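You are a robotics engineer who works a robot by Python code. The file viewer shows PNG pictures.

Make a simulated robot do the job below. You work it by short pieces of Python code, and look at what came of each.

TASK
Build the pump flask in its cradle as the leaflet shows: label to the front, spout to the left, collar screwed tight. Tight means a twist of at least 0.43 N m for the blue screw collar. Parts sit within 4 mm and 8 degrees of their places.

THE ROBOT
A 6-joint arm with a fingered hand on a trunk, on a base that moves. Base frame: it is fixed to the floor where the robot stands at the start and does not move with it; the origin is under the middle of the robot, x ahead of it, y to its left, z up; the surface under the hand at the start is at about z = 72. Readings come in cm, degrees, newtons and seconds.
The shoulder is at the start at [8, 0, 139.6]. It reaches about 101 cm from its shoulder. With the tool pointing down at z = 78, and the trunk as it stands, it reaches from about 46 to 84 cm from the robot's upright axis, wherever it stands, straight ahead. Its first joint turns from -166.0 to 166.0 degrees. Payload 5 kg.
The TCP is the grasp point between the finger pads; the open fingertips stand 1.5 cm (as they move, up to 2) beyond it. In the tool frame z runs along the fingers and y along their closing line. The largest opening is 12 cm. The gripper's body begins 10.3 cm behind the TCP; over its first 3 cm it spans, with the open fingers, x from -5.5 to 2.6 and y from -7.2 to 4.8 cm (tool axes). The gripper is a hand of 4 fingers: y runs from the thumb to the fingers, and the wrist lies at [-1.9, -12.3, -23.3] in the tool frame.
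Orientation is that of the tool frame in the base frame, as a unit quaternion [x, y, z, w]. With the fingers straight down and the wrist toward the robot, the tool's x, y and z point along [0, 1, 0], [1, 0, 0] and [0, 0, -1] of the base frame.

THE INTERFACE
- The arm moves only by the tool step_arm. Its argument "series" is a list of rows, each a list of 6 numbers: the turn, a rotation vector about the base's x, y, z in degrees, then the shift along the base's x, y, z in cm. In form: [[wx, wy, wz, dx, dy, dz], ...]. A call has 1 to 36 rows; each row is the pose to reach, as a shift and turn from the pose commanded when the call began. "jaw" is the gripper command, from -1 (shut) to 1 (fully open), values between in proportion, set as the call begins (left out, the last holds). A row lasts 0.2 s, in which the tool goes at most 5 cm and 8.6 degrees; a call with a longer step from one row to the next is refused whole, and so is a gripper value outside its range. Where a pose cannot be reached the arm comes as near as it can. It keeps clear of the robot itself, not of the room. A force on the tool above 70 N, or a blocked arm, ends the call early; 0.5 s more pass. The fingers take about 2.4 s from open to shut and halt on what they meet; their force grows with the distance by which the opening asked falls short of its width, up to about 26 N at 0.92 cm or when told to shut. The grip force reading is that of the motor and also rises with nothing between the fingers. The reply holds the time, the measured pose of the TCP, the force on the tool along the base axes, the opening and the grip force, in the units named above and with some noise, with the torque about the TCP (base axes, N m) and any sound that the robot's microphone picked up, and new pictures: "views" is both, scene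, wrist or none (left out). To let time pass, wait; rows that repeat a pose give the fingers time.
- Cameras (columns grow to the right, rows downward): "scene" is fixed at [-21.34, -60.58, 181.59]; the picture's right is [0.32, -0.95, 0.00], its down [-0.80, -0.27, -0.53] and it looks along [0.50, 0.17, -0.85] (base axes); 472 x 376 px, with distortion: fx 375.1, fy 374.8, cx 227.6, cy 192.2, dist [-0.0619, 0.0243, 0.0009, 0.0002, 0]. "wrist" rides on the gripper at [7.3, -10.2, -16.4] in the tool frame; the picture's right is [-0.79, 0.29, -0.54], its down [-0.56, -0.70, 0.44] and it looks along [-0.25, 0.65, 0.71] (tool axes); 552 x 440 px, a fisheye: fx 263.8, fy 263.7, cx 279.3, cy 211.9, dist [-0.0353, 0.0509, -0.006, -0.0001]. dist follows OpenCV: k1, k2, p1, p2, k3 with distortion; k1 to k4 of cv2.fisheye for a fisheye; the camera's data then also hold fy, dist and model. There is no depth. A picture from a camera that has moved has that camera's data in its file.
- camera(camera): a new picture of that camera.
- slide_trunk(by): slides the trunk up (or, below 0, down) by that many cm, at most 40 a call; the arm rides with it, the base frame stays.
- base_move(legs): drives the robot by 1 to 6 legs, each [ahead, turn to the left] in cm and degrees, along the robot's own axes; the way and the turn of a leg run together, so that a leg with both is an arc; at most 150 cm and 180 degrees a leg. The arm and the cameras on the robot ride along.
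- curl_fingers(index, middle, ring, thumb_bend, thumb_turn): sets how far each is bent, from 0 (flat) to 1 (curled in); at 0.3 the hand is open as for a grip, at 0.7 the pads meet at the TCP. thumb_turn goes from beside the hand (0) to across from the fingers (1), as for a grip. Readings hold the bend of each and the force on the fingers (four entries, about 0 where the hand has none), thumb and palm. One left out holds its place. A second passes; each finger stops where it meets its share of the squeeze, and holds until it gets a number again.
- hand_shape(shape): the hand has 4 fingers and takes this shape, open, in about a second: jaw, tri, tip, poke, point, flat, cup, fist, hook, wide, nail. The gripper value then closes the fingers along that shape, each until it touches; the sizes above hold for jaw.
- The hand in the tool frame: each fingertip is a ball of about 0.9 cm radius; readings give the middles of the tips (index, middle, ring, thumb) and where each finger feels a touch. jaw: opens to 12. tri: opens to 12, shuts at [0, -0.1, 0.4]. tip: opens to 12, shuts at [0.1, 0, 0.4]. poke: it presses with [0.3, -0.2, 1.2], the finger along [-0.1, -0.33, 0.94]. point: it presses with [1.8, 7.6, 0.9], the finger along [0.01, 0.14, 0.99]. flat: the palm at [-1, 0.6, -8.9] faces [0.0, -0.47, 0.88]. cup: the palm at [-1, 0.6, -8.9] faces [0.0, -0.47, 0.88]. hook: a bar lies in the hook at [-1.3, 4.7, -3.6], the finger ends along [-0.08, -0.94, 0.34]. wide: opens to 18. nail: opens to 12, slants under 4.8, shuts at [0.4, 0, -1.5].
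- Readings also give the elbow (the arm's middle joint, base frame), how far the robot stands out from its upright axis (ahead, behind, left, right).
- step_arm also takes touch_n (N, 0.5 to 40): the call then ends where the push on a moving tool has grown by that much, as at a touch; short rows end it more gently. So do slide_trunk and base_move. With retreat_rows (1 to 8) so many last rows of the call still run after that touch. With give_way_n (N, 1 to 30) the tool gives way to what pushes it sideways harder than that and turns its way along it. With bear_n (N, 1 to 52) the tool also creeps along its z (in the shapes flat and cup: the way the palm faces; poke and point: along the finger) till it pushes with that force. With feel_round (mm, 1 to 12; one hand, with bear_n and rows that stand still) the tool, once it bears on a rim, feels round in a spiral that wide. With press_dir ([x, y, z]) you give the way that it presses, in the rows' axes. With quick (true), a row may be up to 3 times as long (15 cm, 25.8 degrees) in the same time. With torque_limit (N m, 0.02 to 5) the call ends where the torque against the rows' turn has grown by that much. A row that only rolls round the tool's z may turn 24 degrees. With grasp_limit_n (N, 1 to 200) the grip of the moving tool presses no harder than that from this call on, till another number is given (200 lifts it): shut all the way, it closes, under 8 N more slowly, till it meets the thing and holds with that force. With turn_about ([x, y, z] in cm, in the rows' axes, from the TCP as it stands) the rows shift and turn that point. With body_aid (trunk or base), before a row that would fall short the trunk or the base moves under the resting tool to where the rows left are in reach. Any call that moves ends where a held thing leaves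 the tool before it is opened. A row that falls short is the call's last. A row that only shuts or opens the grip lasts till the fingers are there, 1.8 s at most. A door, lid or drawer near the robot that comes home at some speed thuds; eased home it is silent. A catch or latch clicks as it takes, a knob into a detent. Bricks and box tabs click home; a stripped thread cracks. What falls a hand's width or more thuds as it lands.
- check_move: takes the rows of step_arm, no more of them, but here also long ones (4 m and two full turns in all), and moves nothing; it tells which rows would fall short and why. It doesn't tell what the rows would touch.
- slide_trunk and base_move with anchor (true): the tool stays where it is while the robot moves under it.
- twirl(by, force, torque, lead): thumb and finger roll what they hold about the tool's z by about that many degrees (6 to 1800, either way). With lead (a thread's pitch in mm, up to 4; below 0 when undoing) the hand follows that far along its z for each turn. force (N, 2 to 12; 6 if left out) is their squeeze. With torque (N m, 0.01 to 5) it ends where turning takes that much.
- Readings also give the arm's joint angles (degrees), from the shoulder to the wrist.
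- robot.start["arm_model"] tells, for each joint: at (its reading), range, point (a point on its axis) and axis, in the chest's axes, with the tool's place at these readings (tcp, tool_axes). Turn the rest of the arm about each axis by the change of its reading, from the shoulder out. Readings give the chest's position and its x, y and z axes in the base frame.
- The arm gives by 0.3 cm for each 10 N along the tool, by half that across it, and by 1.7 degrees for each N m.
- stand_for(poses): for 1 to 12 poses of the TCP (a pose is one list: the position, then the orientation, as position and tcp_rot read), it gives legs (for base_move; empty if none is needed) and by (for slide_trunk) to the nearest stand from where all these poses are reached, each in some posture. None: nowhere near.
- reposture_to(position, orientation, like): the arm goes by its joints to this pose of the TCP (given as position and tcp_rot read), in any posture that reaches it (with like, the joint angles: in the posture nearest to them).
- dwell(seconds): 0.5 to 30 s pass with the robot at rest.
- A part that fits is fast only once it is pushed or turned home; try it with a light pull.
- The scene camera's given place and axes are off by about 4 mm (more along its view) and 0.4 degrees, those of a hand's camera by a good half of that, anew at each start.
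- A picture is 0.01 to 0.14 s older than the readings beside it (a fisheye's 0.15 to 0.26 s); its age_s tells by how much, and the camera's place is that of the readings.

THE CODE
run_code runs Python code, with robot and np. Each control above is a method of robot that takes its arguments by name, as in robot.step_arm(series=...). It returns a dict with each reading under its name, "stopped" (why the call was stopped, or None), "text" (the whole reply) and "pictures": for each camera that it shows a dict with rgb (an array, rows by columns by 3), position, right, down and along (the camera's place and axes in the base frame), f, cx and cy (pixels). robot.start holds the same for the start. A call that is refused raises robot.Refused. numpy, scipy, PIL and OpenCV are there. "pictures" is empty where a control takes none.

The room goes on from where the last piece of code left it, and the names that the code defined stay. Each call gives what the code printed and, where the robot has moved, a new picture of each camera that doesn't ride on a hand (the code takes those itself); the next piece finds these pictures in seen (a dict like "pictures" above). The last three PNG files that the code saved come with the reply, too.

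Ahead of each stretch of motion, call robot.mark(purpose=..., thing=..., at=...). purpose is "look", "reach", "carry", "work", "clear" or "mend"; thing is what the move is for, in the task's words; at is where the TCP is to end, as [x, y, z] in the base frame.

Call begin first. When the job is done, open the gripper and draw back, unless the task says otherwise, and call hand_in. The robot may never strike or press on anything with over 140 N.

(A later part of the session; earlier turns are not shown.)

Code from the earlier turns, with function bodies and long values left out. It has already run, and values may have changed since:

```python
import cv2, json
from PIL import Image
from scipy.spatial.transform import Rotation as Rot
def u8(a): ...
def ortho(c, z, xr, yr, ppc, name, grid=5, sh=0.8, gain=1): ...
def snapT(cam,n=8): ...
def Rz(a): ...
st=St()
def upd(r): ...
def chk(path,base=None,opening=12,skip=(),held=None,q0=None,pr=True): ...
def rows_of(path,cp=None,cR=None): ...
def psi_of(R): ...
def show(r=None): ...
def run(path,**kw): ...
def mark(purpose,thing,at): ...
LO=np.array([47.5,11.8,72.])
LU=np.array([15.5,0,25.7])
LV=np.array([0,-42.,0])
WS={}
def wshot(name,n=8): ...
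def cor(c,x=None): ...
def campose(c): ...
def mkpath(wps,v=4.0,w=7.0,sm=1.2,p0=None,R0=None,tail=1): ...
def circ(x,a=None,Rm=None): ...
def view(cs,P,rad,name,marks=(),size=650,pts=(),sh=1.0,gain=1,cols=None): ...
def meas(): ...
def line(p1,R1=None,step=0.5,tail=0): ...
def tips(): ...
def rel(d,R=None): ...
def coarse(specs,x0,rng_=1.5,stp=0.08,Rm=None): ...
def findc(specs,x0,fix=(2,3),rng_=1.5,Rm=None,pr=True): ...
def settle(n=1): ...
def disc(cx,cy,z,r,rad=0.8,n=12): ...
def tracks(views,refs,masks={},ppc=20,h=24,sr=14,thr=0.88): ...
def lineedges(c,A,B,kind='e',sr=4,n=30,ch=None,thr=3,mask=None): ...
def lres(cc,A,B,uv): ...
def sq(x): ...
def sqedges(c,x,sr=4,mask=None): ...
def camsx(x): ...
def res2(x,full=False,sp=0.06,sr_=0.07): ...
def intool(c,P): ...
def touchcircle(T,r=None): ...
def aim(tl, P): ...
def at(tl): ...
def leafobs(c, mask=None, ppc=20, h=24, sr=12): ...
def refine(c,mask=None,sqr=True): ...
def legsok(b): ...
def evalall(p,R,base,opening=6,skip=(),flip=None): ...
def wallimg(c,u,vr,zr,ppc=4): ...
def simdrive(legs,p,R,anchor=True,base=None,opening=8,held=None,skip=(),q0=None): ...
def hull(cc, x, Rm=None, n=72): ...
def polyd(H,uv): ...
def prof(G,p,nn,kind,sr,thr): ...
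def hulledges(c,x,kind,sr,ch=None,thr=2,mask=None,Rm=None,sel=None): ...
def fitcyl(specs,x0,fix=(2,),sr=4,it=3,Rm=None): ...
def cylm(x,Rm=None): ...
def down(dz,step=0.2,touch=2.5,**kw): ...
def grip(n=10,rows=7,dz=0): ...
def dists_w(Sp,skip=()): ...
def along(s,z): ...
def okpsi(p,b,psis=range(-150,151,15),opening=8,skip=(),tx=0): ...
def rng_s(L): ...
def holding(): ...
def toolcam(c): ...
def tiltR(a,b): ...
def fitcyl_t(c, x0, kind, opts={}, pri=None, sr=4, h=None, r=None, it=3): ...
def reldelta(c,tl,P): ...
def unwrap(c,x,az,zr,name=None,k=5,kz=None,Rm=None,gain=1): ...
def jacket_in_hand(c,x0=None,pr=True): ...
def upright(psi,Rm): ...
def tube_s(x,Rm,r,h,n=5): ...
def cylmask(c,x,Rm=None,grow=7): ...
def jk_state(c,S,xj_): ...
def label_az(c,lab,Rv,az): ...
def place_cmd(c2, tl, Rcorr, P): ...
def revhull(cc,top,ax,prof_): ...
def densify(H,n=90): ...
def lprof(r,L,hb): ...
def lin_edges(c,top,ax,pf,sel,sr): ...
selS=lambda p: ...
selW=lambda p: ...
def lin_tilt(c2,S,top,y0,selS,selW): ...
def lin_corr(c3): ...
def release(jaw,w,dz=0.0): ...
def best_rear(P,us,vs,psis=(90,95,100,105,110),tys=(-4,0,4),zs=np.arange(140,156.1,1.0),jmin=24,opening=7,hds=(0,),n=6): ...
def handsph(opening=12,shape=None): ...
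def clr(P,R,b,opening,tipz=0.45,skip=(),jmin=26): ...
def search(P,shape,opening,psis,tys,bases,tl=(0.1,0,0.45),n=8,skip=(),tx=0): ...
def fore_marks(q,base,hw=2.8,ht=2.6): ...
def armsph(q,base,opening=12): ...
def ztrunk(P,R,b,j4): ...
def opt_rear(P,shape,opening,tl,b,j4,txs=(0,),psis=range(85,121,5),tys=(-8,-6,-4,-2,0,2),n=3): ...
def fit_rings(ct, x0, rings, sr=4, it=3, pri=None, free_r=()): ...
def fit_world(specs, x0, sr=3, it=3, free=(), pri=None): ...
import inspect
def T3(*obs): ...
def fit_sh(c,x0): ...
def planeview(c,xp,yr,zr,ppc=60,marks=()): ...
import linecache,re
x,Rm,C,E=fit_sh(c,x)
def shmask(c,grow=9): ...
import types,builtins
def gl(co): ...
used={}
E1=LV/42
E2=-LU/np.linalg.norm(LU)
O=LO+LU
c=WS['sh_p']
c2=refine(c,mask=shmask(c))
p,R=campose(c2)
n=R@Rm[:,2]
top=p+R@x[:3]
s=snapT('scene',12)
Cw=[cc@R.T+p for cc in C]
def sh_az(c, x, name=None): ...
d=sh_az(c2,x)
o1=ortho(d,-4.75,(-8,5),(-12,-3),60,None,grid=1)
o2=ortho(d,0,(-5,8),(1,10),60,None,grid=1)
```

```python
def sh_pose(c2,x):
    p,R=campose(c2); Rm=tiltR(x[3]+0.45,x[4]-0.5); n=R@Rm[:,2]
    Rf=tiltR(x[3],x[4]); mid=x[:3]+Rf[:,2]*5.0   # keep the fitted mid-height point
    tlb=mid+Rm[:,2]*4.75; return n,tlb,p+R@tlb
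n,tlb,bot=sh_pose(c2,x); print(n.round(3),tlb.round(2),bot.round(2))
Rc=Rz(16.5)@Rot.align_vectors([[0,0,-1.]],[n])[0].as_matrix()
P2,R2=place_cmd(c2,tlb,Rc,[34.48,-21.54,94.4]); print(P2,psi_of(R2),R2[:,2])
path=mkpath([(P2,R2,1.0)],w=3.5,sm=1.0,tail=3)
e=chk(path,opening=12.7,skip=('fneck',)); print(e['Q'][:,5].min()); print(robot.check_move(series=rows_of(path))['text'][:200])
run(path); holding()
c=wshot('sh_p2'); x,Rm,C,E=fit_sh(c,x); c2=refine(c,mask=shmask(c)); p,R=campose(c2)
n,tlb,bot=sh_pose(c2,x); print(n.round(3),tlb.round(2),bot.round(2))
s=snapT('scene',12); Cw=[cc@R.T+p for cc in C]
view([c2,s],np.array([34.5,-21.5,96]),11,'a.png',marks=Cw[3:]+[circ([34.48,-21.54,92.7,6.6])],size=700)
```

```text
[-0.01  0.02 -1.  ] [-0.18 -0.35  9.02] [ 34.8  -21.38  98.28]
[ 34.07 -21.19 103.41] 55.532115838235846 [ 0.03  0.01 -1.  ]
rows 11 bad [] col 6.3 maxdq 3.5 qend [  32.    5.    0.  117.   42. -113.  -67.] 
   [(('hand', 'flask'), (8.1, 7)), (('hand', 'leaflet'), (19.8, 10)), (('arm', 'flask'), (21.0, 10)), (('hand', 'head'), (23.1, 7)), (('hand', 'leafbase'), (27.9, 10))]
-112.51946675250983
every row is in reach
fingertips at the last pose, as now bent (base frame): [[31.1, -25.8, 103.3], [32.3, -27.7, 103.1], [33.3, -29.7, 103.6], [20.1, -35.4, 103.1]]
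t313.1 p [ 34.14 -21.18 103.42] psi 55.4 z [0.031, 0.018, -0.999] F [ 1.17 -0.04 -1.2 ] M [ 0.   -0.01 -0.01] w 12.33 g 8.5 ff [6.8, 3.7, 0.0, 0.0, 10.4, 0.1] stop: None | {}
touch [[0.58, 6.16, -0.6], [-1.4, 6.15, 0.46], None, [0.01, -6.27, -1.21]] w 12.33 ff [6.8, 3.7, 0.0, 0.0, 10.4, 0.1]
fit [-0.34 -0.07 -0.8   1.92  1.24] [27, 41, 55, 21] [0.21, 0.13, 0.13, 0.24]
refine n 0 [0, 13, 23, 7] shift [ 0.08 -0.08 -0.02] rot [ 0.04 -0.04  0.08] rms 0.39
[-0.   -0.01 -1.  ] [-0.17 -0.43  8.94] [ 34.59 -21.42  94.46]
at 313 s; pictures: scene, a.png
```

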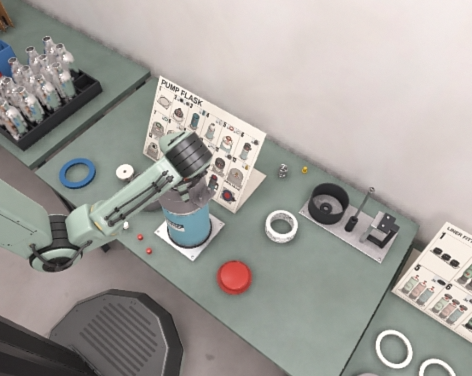

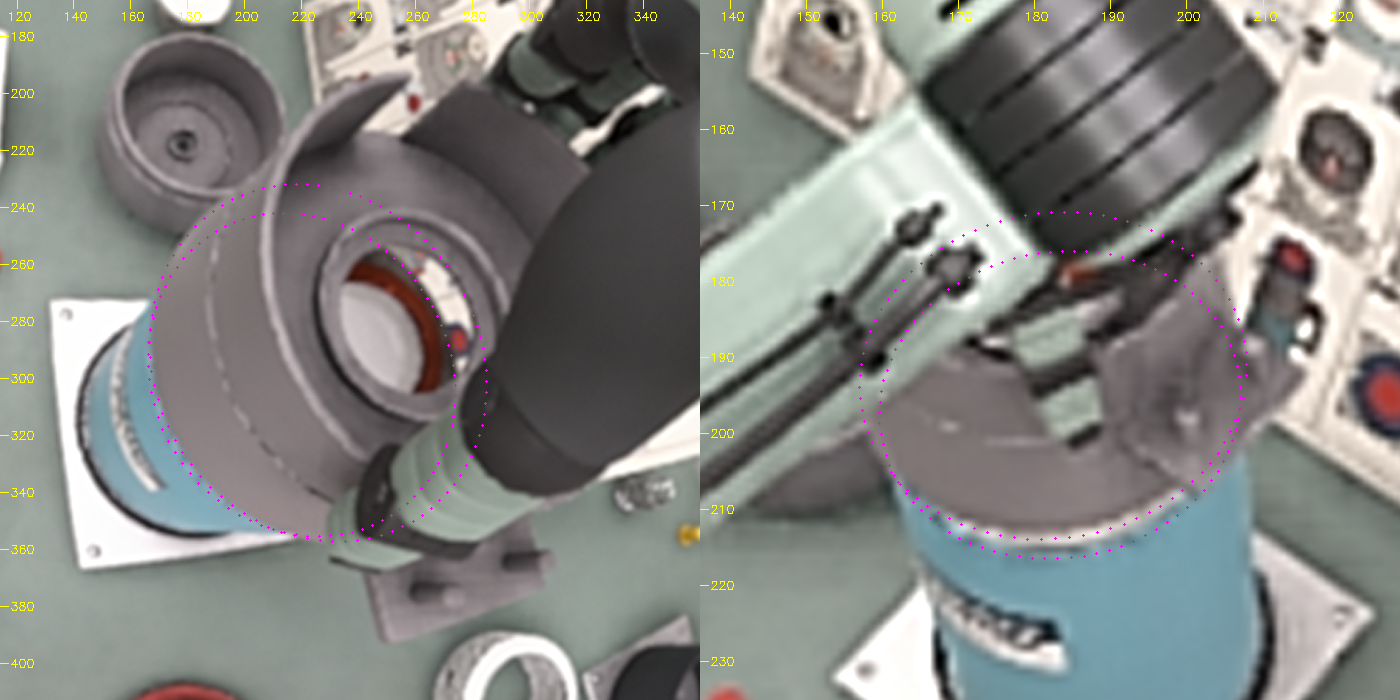

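```python
P=st.cp+[-0.10,-0.11,-0.3]
path=[(P-[0,0,0.2*i],st.cR) for i in range(0,19)]
r=run(path,touch_n=2.5); holding()
settle(); show(); print(st.r.get('mean force'))
c=wshot('sh_p3'); x,Rm,C,E=fit_sh(c,x); c2=refine(c,mask=shmask(c)); p,R=campose(c2)
n,tlb,bot=sh_pose(c2,x); print(n.round(3).tolist(),tlb.round(2),bot.round(2))
s=snapT('scene',12); Cw=[cc@R.T+p for cc in C]
view([c2,s],np.array([34.5,-21.5,96]),11,'a.png',marks=Cw[3:],size=700)
```

```text
t316.4 p [ 34.29 -21.24 100.9 ] psi 55.7 z [0.03, 0.026, -0.999] F [ 0.32  0.63 -2.3 ] M [ 0.12 -0.07  0.01] w 11.97 g 9.2 ff [7.9, 3.8, 0.1, 0.0, 9.9, 0.0] stop: stopped in row 14: the force on the tool changed by as much as was asked; the commanded pose now lies on the row's line, as far along as the tool got | {}
touch [[0.65, 6.12, -0.45], [-1.4, 6.15, 0.53], None, [0.07, -6.34, -0.9]] w 11.97 ff [7.9, 3.8, 0.1, 0.0, 9.9, 0.0]
t316.9 p [ 34.25 -21.28 100.86] psi 55.7 z [0.03, 0.014, -0.999] F [ 0.71  1.39 -3.9 ] M [ 0.1  -0.04 -0.01] w 12.1 g 8.4 ff [8.2, 3.6, 0.0, 0.0, 9.5, 0.1] stop: None | {}
[0.82, 0.67, -3.53]
fit [-0.31 -0.07 -0.7   1.35  0.7 ] [29, 59, 56, 20] [0.23, 0.27, 0.14, 0.27]
refine n 0 [0, 14, 26, 7] shift [ 0.03 -0.11 -0.05] rot [ 0.08 -0.01  0.06] rms 0.41
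[0.009, -0.01, -1.0] [-0.23 -0.34  9.05] [ 34.49 -21.64  91.86]
at 317 s; pictures: scene, a.png
```

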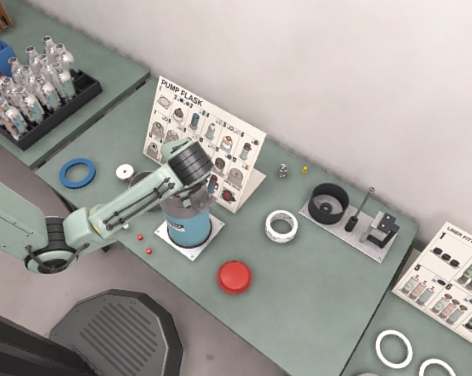

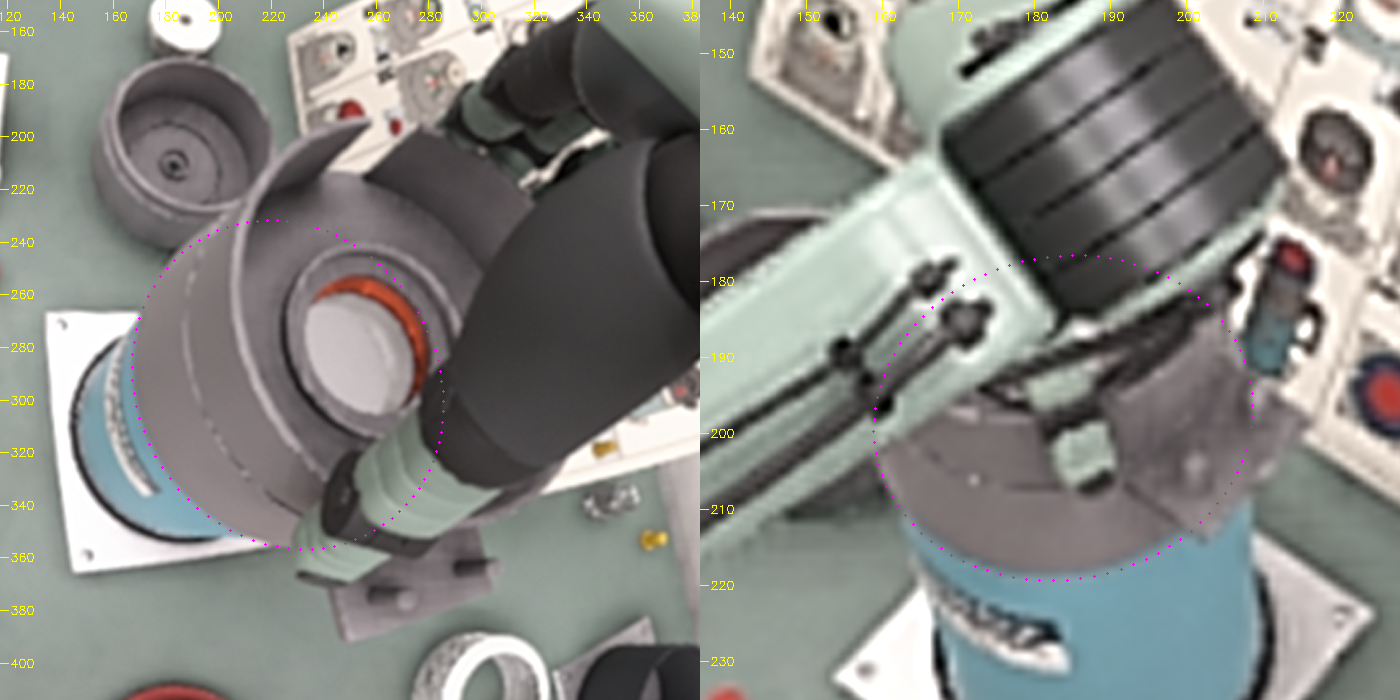

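```python
mark('work','shoulder part',st.cp-[0,0,0.8])
P=st.cp.copy()+[-0.03,-0.03,0]
path=[(P-[0,0,0.12*i],st.cR) for i in range(1,13)]
r=run(path,touch_n=11); holding()
settle(); show(); print(st.r.get('mean force'))
c=wshot('sh_p4'); x,Rm,C,E=fit_sh(c,x); c2=refine(c,mask=shmask(c)); p,R=campose(c2)
n,tlb,bot=sh_pose(c2,x); print(n.round(3).tolist(),tlb.round(2),bot.round(2))
s=snapT('scene',12); Cw=[cc@R.T+p for cc in C]
view([c2,s],np.array([34.5,-21.5,96]),11,'a.png',marks=Cw[3:],size=700)
```

```text
t318.7 p [ 34.17 -21.43 100.89] psi 55.7 z [0.032, 0.014, -0.999] F [ 0.44 -0.07  2.1 ] M [ 0.09 -0.04  0.01] w 12.12 g 9.3 ff [7.6, 3.7, 0.0, 0.1, 10.2, 0.0] stop: stopped in row 7: the force on the tool changed by as much as was asked; the commanded pose now lies on the row's line, as far along as the tool got | {}
touch [[0.76, 6.12, -0.61], [-1.39, 6.25, 0.56], None, [-0.01, -6.23, -0.95]] w 12.12 ff [7.6, 3.7, 0.0, 0.1, 10.2, 0.0]
t319.2 p [ 34.17 -21.42 100.89] psi 55.7 z [0.03, 0.014, -0.999] F [0.2  0.69 3.  ] M [ 0.08 -0.01  0.  ] w 12.12 g 8.6 ff [7.8, 3.6, 0.0, 0.0, 10.4, 0.1] stop: None | {}
[0.38, 0.59, 3.3]
fit [-0.34 -0.05 -0.74  1.56  0.78] [29, 59, 55, 20] [0.25, 0.25, 0.13, 0.25]
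refine n 0 [0, 14, 26, 7] shift [ 0.05 -0.1  -0.05] rot [ 0.06 -0.02  0.07] rms 0.41
[0.007, -0.012, -1.0] [-0.25 -0.36  9.01] [ 34.51 -21.66  91.89]
at 319 s; pictures: scene, a.png
```

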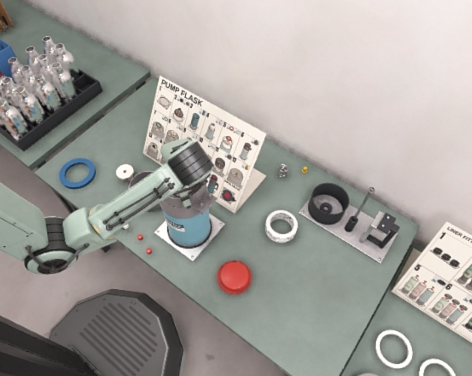

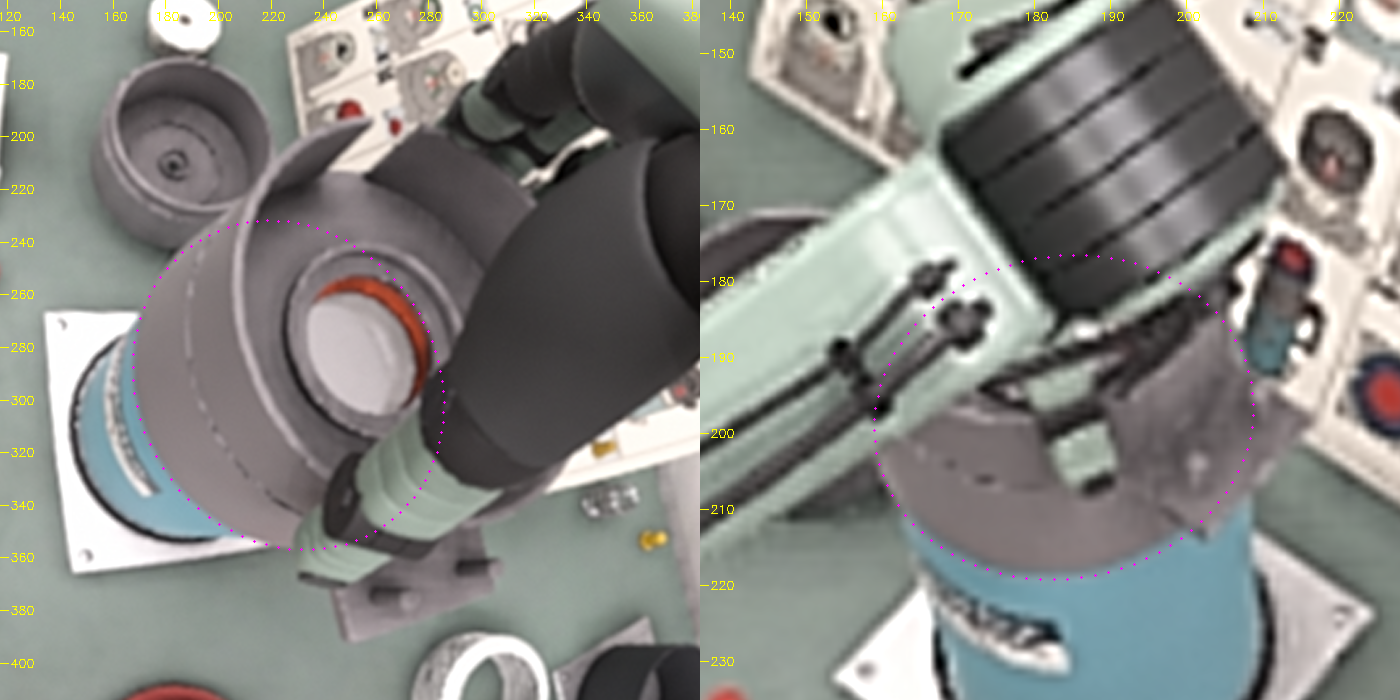

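```python
ctr=bot[:2]
o=[]
view([c2],np.r_[ctr,97.5],4.2,'a.png',size=1000,gain=1.15,marks=[circ([ctr[0],ctr[1],bot[2]+5.83,2.375],np.arange(0,360,10)),circ([34.63,-21.62,96.92,2.38],np.arange(0,360,3)),circ([34.63,-21.62,96.63,2.38],np.arange(0,360,10))])
view([WS['sh_l2'],WS['sh_p']],np.zeros(3),4,'b.png') if False else None
view([toolcam(WS['sh_l2']),toolcam(WS['sh_p'])],np.array([0,0,3.5]),4.5,'b.png',gain=1.5)
print(st.r['text'])
```

```text
clock: 319.2
position: [25.88, -30.93, 100.89]
tcp_rot: [0.441, 0.897, 0.009, 0.014]
ft_force: [0.4, 0.6, 3.0]
mean force: [0.38, 0.59, 3.3]
ft_torque: [0.07, -0.03, 0.0]
gripper_width: 12.12
gripper_force: 8.6
shape: wide
bend: [0.3, 0.3, 0.33, 0.23, 0.98]
finger forces: [7.8, 3.6, 0.0, 0.0, 10.4, 0.1]
fingertips: [[0.81, 7.04, 0.29], [-1.37, 6.87, 0.53], [-3.64, 6.5, -0.03], [-0.17, -7.46, 0.07]]
touch: [[0.64, 6.23, -0.64], [-1.38, 6.11, 0.44], -, [-0.06, -6.35, -1.04]]
joint angles: [31.8, 4.3, 0.0, 114.1, 41.4, -109.6, -70.2]
elbow: [-3.97, -15.82, 110.92]
trunk travel left (down, up): [-79.3, 4.7]
robot x, y, heading: [-15.94, -8.28, -17.8]
stands out: [55.4, 29.6, 33.8, 33.8]
chest position: [-16.16, -8.14, 151.44]
chest axes: [[0.9513, -0.3084, 0.0002], [0.3084, 0.9513, -0.0001], [-0.0002, 0.0001, 1.0]]
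stops so far: 1
at 319 s; pictures: a.png, b.png
```

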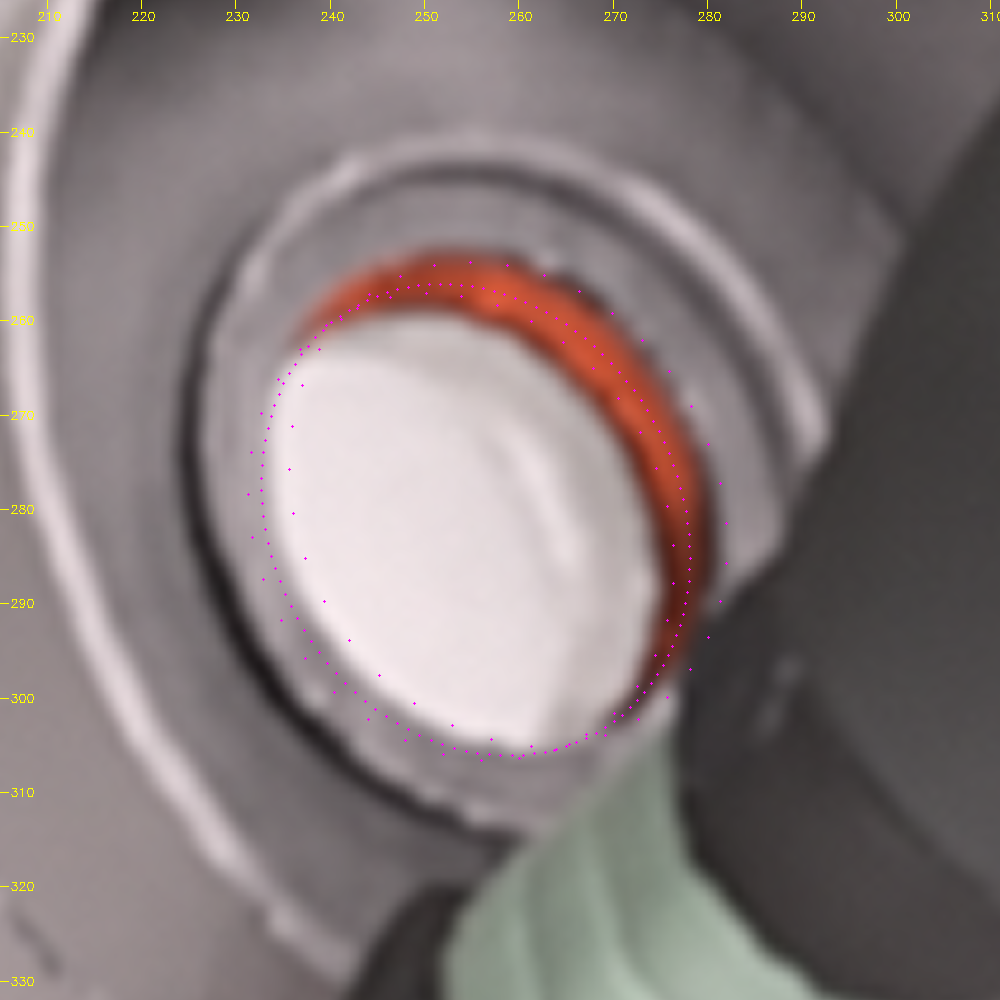

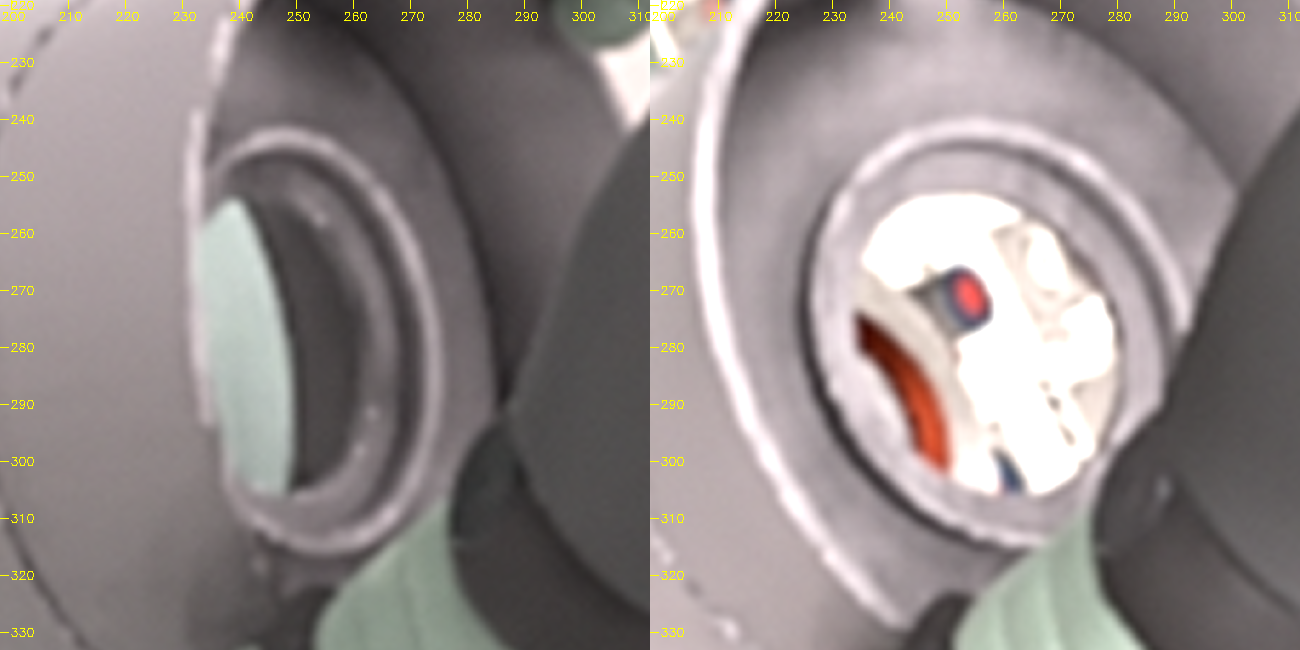

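```python
P=st.cp.copy()
r=run([(P-[0,0,0.1],st.cR)]*3,jaw=-1,grasp_limit_n=22); holding()
r=run([(st.cp,st.cR)]*8,bear_n=22,press_dir=[0,0,-1]); holding(); print(r['text'][-420:]); print(r.get('mean force'))
c=wshot('sh_p5'); x,Rm,C,E=fit_sh(c,x); c2=refine(c,mask=shmask(c)); p,R=campose(c2)
n,tlb,bot=sh_pose(c2,x); print(n.round(3).tolist(),tlb.round(2),bot.round(2))
s2=snapT('scene',12); Cw=[cc@R.T+p for cc in C]
view([c2,s2],np.array([34.5,-21.5,96]),11,'a.png',size=700)
```

```text
t319.9 p [ 34.16 -21.43 100.87] psi 55.7 z [0.03, 0.014, -0.999] F [-0.79 -0.15  2.1 ] M [ 0.11 -0.06  0.05] w 12.22 g 21.9 ff [15.0, 8.4, 0.2, 0.0, 23.3, 0.1] stop: None | {}
touch [[0.7, 6.26, -0.59], [-1.37, 6.32, 0.52], None, [0.0, -6.34, -0.97]] w 12.22 ff [15.0, 8.4, 0.2, 0.0, 23.3, 0.1]
t321.7 p [ 34.08 -21.54 100.71] psi 55.9 z [0.036, 0.015, -0.999] F [-1.25 -1.98 19.6 ] M [ 0.06 -0.02  0.07] w 12.13 g 21.5 ff [14.8, 7.0, 2.2, 0.1, 25.8, 0.0] stop: None | {}
touch [[0.68, 6.36, -0.7], [-1.4, 6.43, 0.37], [-3.42, 5.67, 0.02], [-0.07, -6.17, -1.09]] w 12.13 ff [14.8, 7.0, 2.2, 0.1, 25.8, 0.0]
 angles: [31.8, 4.2, 0.0, 113.8, 41.4, -109.2, -70.8]
elbow: [-4.2, -15.96, 111.05]
joints allow a turn about the tool's z of: [140.0, -10.0]
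trunk travel left (down, up): [-79.3, 4.7]
robot x, y, heading: [-15.95, -8.28, -17.8]
stands out: [55.2, 29.6, 33.8, 33.8]
chest position: [-16.26, -8.08, 151.47]
chest axes: [[0.9512, -0.3085, 0.0016], [0.3085, 0.9512, 0.0], [-0.0015, 0.0005, 1.0]]
heard: snap
stops so far: 1
[-1.23, -0.12, 16.99]
fit [-0.34  0.09 -0.8   1.55  1.16] [28, 60, 56, 22] [0.19, 0.37, 0.24, 0.44]
refine n 0 [0, 14, 25, 7] shift [ 0.08 -0.08 -0.02] rot [ 0.04 -0.04  0.06] rms 0.39
[0.008, -0.01, -1.0] [-0.18 -0.21  8.94] [ 34.54 -21.55  91.73]
at 322 s; pictures: scene, a.png
```

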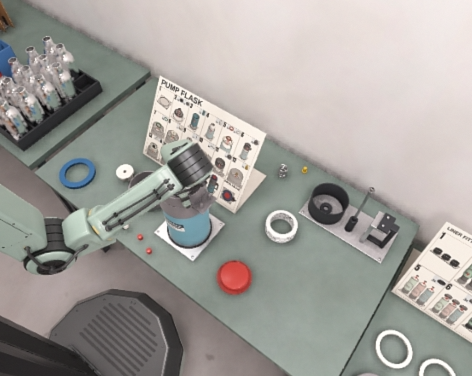

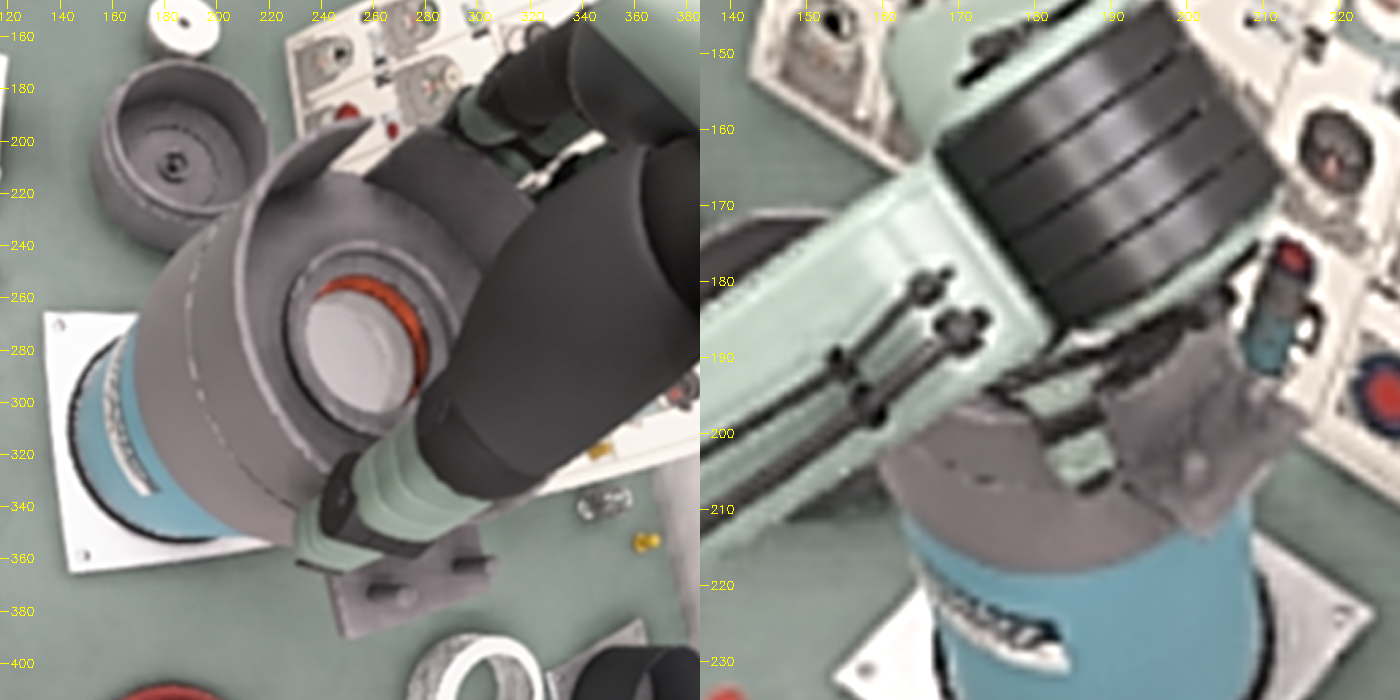

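```python
print(list(st.r.keys()))
def show(r=None):
    r=st.r if r is None else r
    hd=[l for l in r['text'].split('\n') if l.startswith('heard')]
    print('t%.1f'%r['clock'],'p',st.p,'psi %.1f'%psi_of(st.R),'z',st.R[:,2].round(3).tolist(),'F',st.F,'M',st.M,'w',r['gripper_width'],'g',r['gripper_force'],'ff',r['finger forces'],'stop:',r['stopped'],'|',hd)
_upd0=upd
def upd(r):
    hd=[l for l in r['text'].split('\n') if l.startswith('heard')]
    if hd: print('   >>>',r['clock'],hd)
    return _upd0(r)
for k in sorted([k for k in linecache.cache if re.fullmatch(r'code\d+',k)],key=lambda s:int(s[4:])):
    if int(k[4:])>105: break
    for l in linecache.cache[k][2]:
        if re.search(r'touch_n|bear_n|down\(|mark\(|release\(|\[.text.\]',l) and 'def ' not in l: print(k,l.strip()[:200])
```

```text
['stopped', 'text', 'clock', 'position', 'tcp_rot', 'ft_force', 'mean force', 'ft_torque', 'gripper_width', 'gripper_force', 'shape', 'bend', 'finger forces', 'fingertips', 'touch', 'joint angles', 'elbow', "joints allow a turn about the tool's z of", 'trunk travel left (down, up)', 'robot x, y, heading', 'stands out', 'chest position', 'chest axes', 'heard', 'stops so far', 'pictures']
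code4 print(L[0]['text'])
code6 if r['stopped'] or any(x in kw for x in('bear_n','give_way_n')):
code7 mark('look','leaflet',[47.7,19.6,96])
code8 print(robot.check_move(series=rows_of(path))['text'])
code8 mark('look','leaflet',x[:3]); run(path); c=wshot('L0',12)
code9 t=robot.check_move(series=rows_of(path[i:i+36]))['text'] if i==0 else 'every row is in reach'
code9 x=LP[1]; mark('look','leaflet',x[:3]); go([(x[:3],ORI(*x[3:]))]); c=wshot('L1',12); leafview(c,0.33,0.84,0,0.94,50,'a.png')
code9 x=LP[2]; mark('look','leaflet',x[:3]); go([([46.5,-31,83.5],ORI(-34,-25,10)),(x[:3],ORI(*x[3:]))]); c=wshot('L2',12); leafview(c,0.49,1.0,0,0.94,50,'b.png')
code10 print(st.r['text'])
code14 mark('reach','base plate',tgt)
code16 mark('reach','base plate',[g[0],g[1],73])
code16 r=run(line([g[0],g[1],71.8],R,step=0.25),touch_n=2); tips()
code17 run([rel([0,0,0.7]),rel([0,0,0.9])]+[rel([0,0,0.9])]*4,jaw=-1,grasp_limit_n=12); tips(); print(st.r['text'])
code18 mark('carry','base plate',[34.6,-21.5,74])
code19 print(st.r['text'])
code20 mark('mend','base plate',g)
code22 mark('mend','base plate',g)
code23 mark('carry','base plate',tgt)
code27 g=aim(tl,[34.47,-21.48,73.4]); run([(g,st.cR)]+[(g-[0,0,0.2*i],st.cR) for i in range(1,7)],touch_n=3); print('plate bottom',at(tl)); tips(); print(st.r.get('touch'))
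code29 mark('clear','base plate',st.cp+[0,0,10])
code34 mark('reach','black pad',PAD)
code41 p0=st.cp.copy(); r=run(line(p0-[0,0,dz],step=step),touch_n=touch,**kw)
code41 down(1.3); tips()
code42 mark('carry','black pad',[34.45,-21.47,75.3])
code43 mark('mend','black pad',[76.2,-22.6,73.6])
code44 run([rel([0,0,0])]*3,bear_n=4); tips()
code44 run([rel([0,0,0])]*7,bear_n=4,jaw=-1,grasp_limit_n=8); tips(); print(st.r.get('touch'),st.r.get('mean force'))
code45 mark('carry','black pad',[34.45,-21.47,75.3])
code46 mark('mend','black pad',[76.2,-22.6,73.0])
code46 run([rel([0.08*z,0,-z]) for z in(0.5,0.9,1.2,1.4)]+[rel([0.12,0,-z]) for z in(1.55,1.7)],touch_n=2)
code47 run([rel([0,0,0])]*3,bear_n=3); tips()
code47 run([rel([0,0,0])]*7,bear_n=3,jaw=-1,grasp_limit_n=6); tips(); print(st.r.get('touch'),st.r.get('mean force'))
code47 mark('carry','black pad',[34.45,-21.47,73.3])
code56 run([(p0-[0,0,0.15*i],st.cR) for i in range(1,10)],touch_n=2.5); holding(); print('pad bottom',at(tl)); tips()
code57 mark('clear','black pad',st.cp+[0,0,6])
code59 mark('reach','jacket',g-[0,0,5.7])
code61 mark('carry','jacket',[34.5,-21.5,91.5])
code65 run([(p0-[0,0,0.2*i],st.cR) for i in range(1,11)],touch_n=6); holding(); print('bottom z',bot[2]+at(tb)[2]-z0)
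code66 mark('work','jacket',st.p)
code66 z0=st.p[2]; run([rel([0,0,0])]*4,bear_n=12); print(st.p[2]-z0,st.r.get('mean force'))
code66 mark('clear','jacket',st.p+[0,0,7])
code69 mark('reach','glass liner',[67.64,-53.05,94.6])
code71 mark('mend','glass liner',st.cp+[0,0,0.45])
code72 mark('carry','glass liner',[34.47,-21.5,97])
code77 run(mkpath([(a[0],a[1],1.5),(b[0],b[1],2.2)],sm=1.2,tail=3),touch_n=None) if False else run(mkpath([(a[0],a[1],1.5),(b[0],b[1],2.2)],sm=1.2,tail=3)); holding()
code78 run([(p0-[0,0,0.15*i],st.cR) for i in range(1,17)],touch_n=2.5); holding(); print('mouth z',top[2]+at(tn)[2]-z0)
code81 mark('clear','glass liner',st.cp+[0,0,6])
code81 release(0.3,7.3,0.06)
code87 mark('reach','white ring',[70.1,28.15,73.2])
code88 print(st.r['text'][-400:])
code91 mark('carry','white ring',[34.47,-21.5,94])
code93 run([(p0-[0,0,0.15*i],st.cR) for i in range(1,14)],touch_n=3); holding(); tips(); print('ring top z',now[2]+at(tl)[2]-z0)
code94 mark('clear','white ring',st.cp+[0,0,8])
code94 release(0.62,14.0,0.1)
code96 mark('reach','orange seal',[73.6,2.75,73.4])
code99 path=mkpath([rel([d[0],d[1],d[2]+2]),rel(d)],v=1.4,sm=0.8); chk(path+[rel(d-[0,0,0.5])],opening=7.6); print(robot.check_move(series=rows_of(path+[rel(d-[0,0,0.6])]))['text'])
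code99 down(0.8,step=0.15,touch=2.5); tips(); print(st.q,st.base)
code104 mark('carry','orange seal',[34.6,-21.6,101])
at 322 s; pictures: none, as the robot has not moved
```

```python
z0=st.p[2]
r=run([(st.cp,st.cR)]*8,bear_n=32,press_dir=[0,0,-1]); holding(); print(r.get('heard'),r.get('mean force'),st.p[2]-z0)
c=wshot('sh_p6'); s3=snapT('scene',16)
view([s,s2,s3],np.array([34.5,-21.5,84]),18,'a.png',size=480,cols=3)
```

```text
t323.5 p [ 34.12 -21.57 100.66] psi 55.9 z [0.04, 0.012, -0.999] F [-0.89 -0.5  28.8 ] M [ 0.05 -0.04  0.06] w 12.13 g 22.5 ff [15.8, 7.0, 2.1, 0.1, 26.4, 0.1] stop: None | []
touch [[0.71, 6.43, -0.74], [-1.41, 6.38, 0.39], [-3.34, 5.68, 0.06], [0.05, -6.15, -1.1]] w 12.13 ff [15.8, 7.0, 2.1, 0.1, 26.4, 0.1]
None [-1.89, 0.02, 28.85] -0.04999999999999716
at 324 s; pictures: scene, a.png
```

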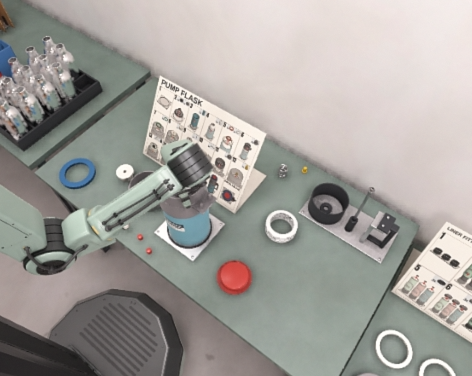

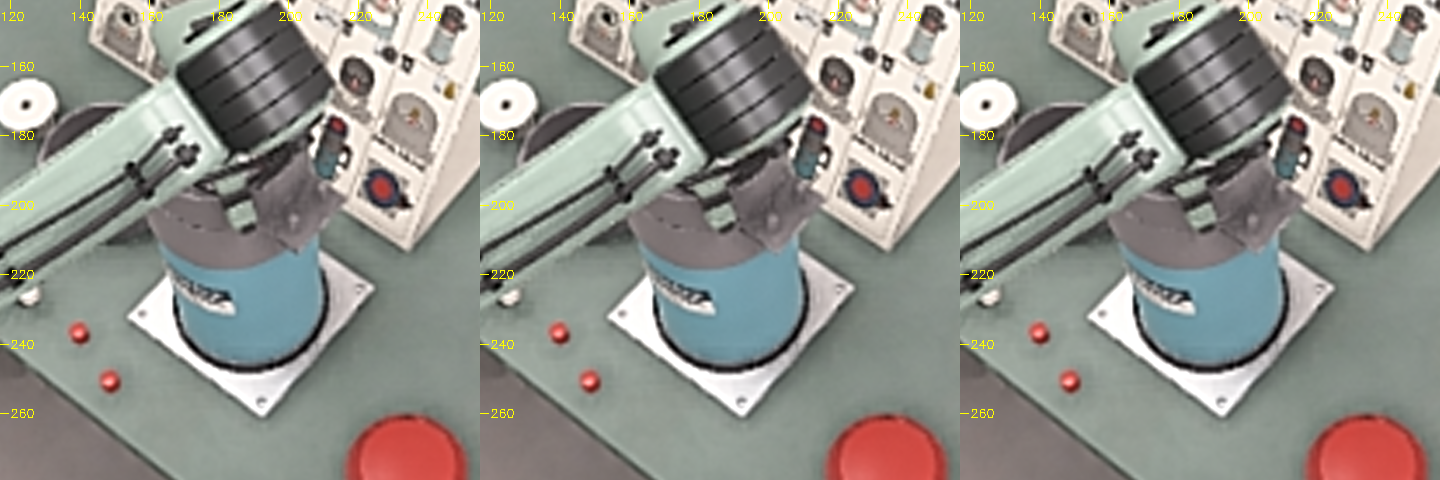

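```python
z0=st.p[2]
run([rel([0,0,z]) for z in (0.3,0.6,0.9,1.05,1.05,1.05)]); print(st.r.get('mean force'),round(st.p[2]-z0,2))
log=[]
for k in range(3):
    if st.r['mean force'][2]<-11 or st.p[2]-z0>0.75: break
    run([rel([0,0,0.12]),rel([0,0,0.22]),rel([0,0,0.22]),rel([0,0,0.22])]); print(st.r.get('mean force'),round(st.p[2]-z0,2))
holding()
c=wshot('sh_pull'); s4=snapT('scene',16)
view([s3,s4],np.array([34.5,-21.5,84]),16,'a.png',size=700)
view([WS['sh_p6'],c],np.array([34.5,-21.5,88]),16,'b.png',size=700)
```

```text
t324.8 p [ 34.21 -21.41 100.68] psi 55.9 z [0.031, 0.018, -0.999] F [-1.59 -1.57  7.  ] M [ 0.14 -0.03  0.07] w 12.12 g 22.3 ff [14.5, 7.3, 2.2, 0.0, 25.2, 0.1] stop: None | []
[-1.81, -0.44, 7.49] 0.02
t325.7 p [ 34.23 -21.4  100.7 ] psi 55.9 z [0.031, 0.018, -0.999] F [-1.88 -1.66  5.4 ] M [ 0.09 -0.01  0.08] w 12.14 g 21.3 ff [14.7, 7.3, 2.1, 0.0, 25.1, 0.1] stop: None | []
[-2.0, -0.3, 5.13] 0.04
t326.6 p [ 34.1  -21.41 100.81] psi 55.8 z [0.025, 0.019, -1.0] F [-0.54  0.04 -2.4 ] M [ 0.17 -0.01  0.06] w 12.13 g 21.9 ff [14.6, 7.8, 2.4, 0.1, 24.6, 0.1] stop: None | []
[-0.03, -0.32, -2.23] 0.15
t327.6 p [ 34.12 -21.5  100.87] psi 55.8 z [0.028, 0.014, -1.0] F [-0.16  0.16 -5.9 ] M [0.04 0.02 0.01] w 11.53 g 22.0 ff [14.7, 8.1, 2.7, 0.0, 25.9, 0.1] stop: None | []
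[-0.68, -0.32, -5.54] 0.21
touch [[0.63, 6.34, -0.53], [-1.39, 6.43, 0.39], [-3.36, 5.81, -0.06], [0.06, -6.16, -0.88]] w 11.53 ff [14.7, 8.1, 2.7, 0.0, 25.9, 0.1]
at 328 s; pictures: scene, a.png, b.png
```

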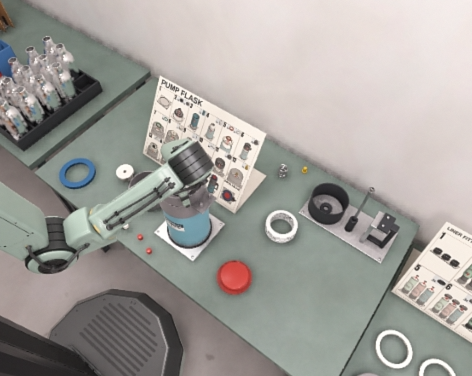

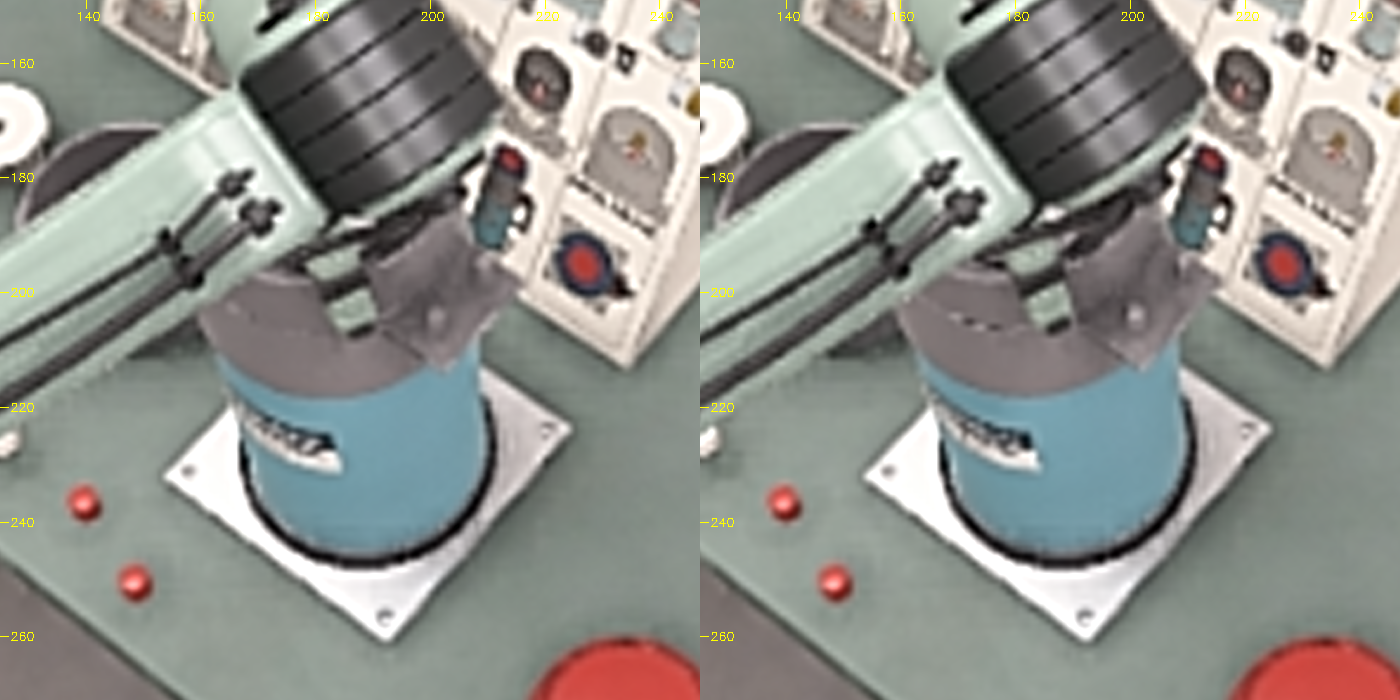

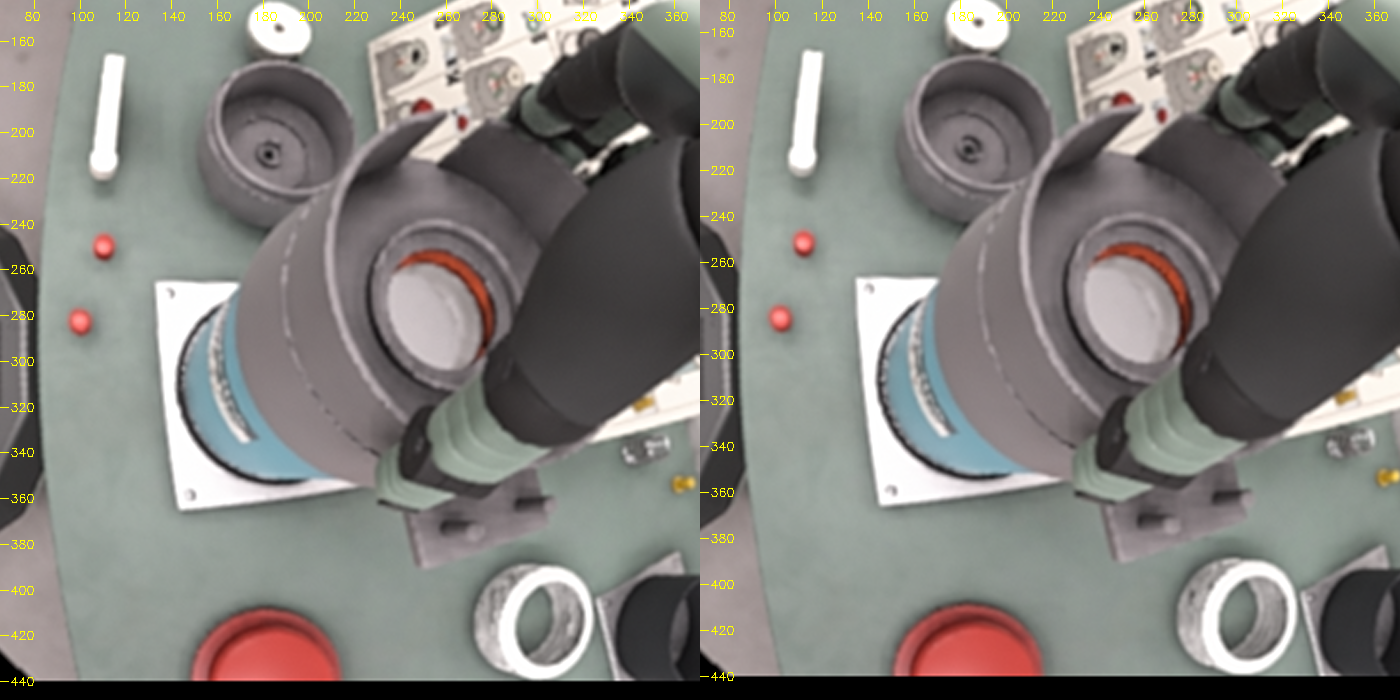

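```python
run([rel([0,0,0.15]),rel([0,0,0.3]),rel([0,0,0.4]),rel([0,0,0.4]),rel([0,0,0.4]),rel([0,0,0.4])]); print(st.r.get('mean force'),round(st.p[2]-z0,2))
holding()
c=wshot('sh_pull2'); s5=snapT('scene',16)
x,Rm,C,E=fit_sh(c,x); c2=refine(c,mask=shmask(c)); n,tlb,bot=sh_pose(c2,x); print(n.round(3).tolist(),tlb.round(2),bot.round(2))
view([s3,s5],np.array([34.5,-21.5,84]),16,'a.png',size=700)
df=np.clip(128+3*(s5['rgb'].astype(float)-s3['rgb'].astype(float)),0,255)[180:270,145:235]
Image.fromarray(u8(cv2.resize(df,None,fx=8,fy=8,interpolation=cv2.INTER_CUBIC))).save('b.png')
```

```text
t328.9 p [ 34.13 -21.46 101.23] psi 55.7 z [0.028, 0.014, -0.999] F [ 0.32  0.31 -7.8 ] M [0.05 0.05 0.02] w 11.53 g 22.4 ff [14.3, 8.3, 2.7, 0.0, 25.1, 0.0] stop: None | []
[0.04, 0.03, -8.7] 0.57
touch [[0.61, 6.35, -0.49], [-1.38, 6.43, 0.42], [-3.42, 5.74, -0.07], [0.01, -6.11, -0.85]] w 11.53 ff [14.3, 8.3, 2.7, 0.0, 25.1, 0.0]
fit [-0.3   0.14 -0.69  1.87  0.24] [28, 59, 56, 20] [0.24, 0.25, 0.26, 0.47]
refine n 0 [0, 14, 26, 7] shift [ 0.09 -0.09 -0.02] rot [ 0.06 -0.07  0.06] rms 0.39
[0.008, -0.022, -1.0] [-0.3  -0.22  9.06] [ 34.59 -21.6   92.13]
at 329 s; pictures: scene, a.png, b.png
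```

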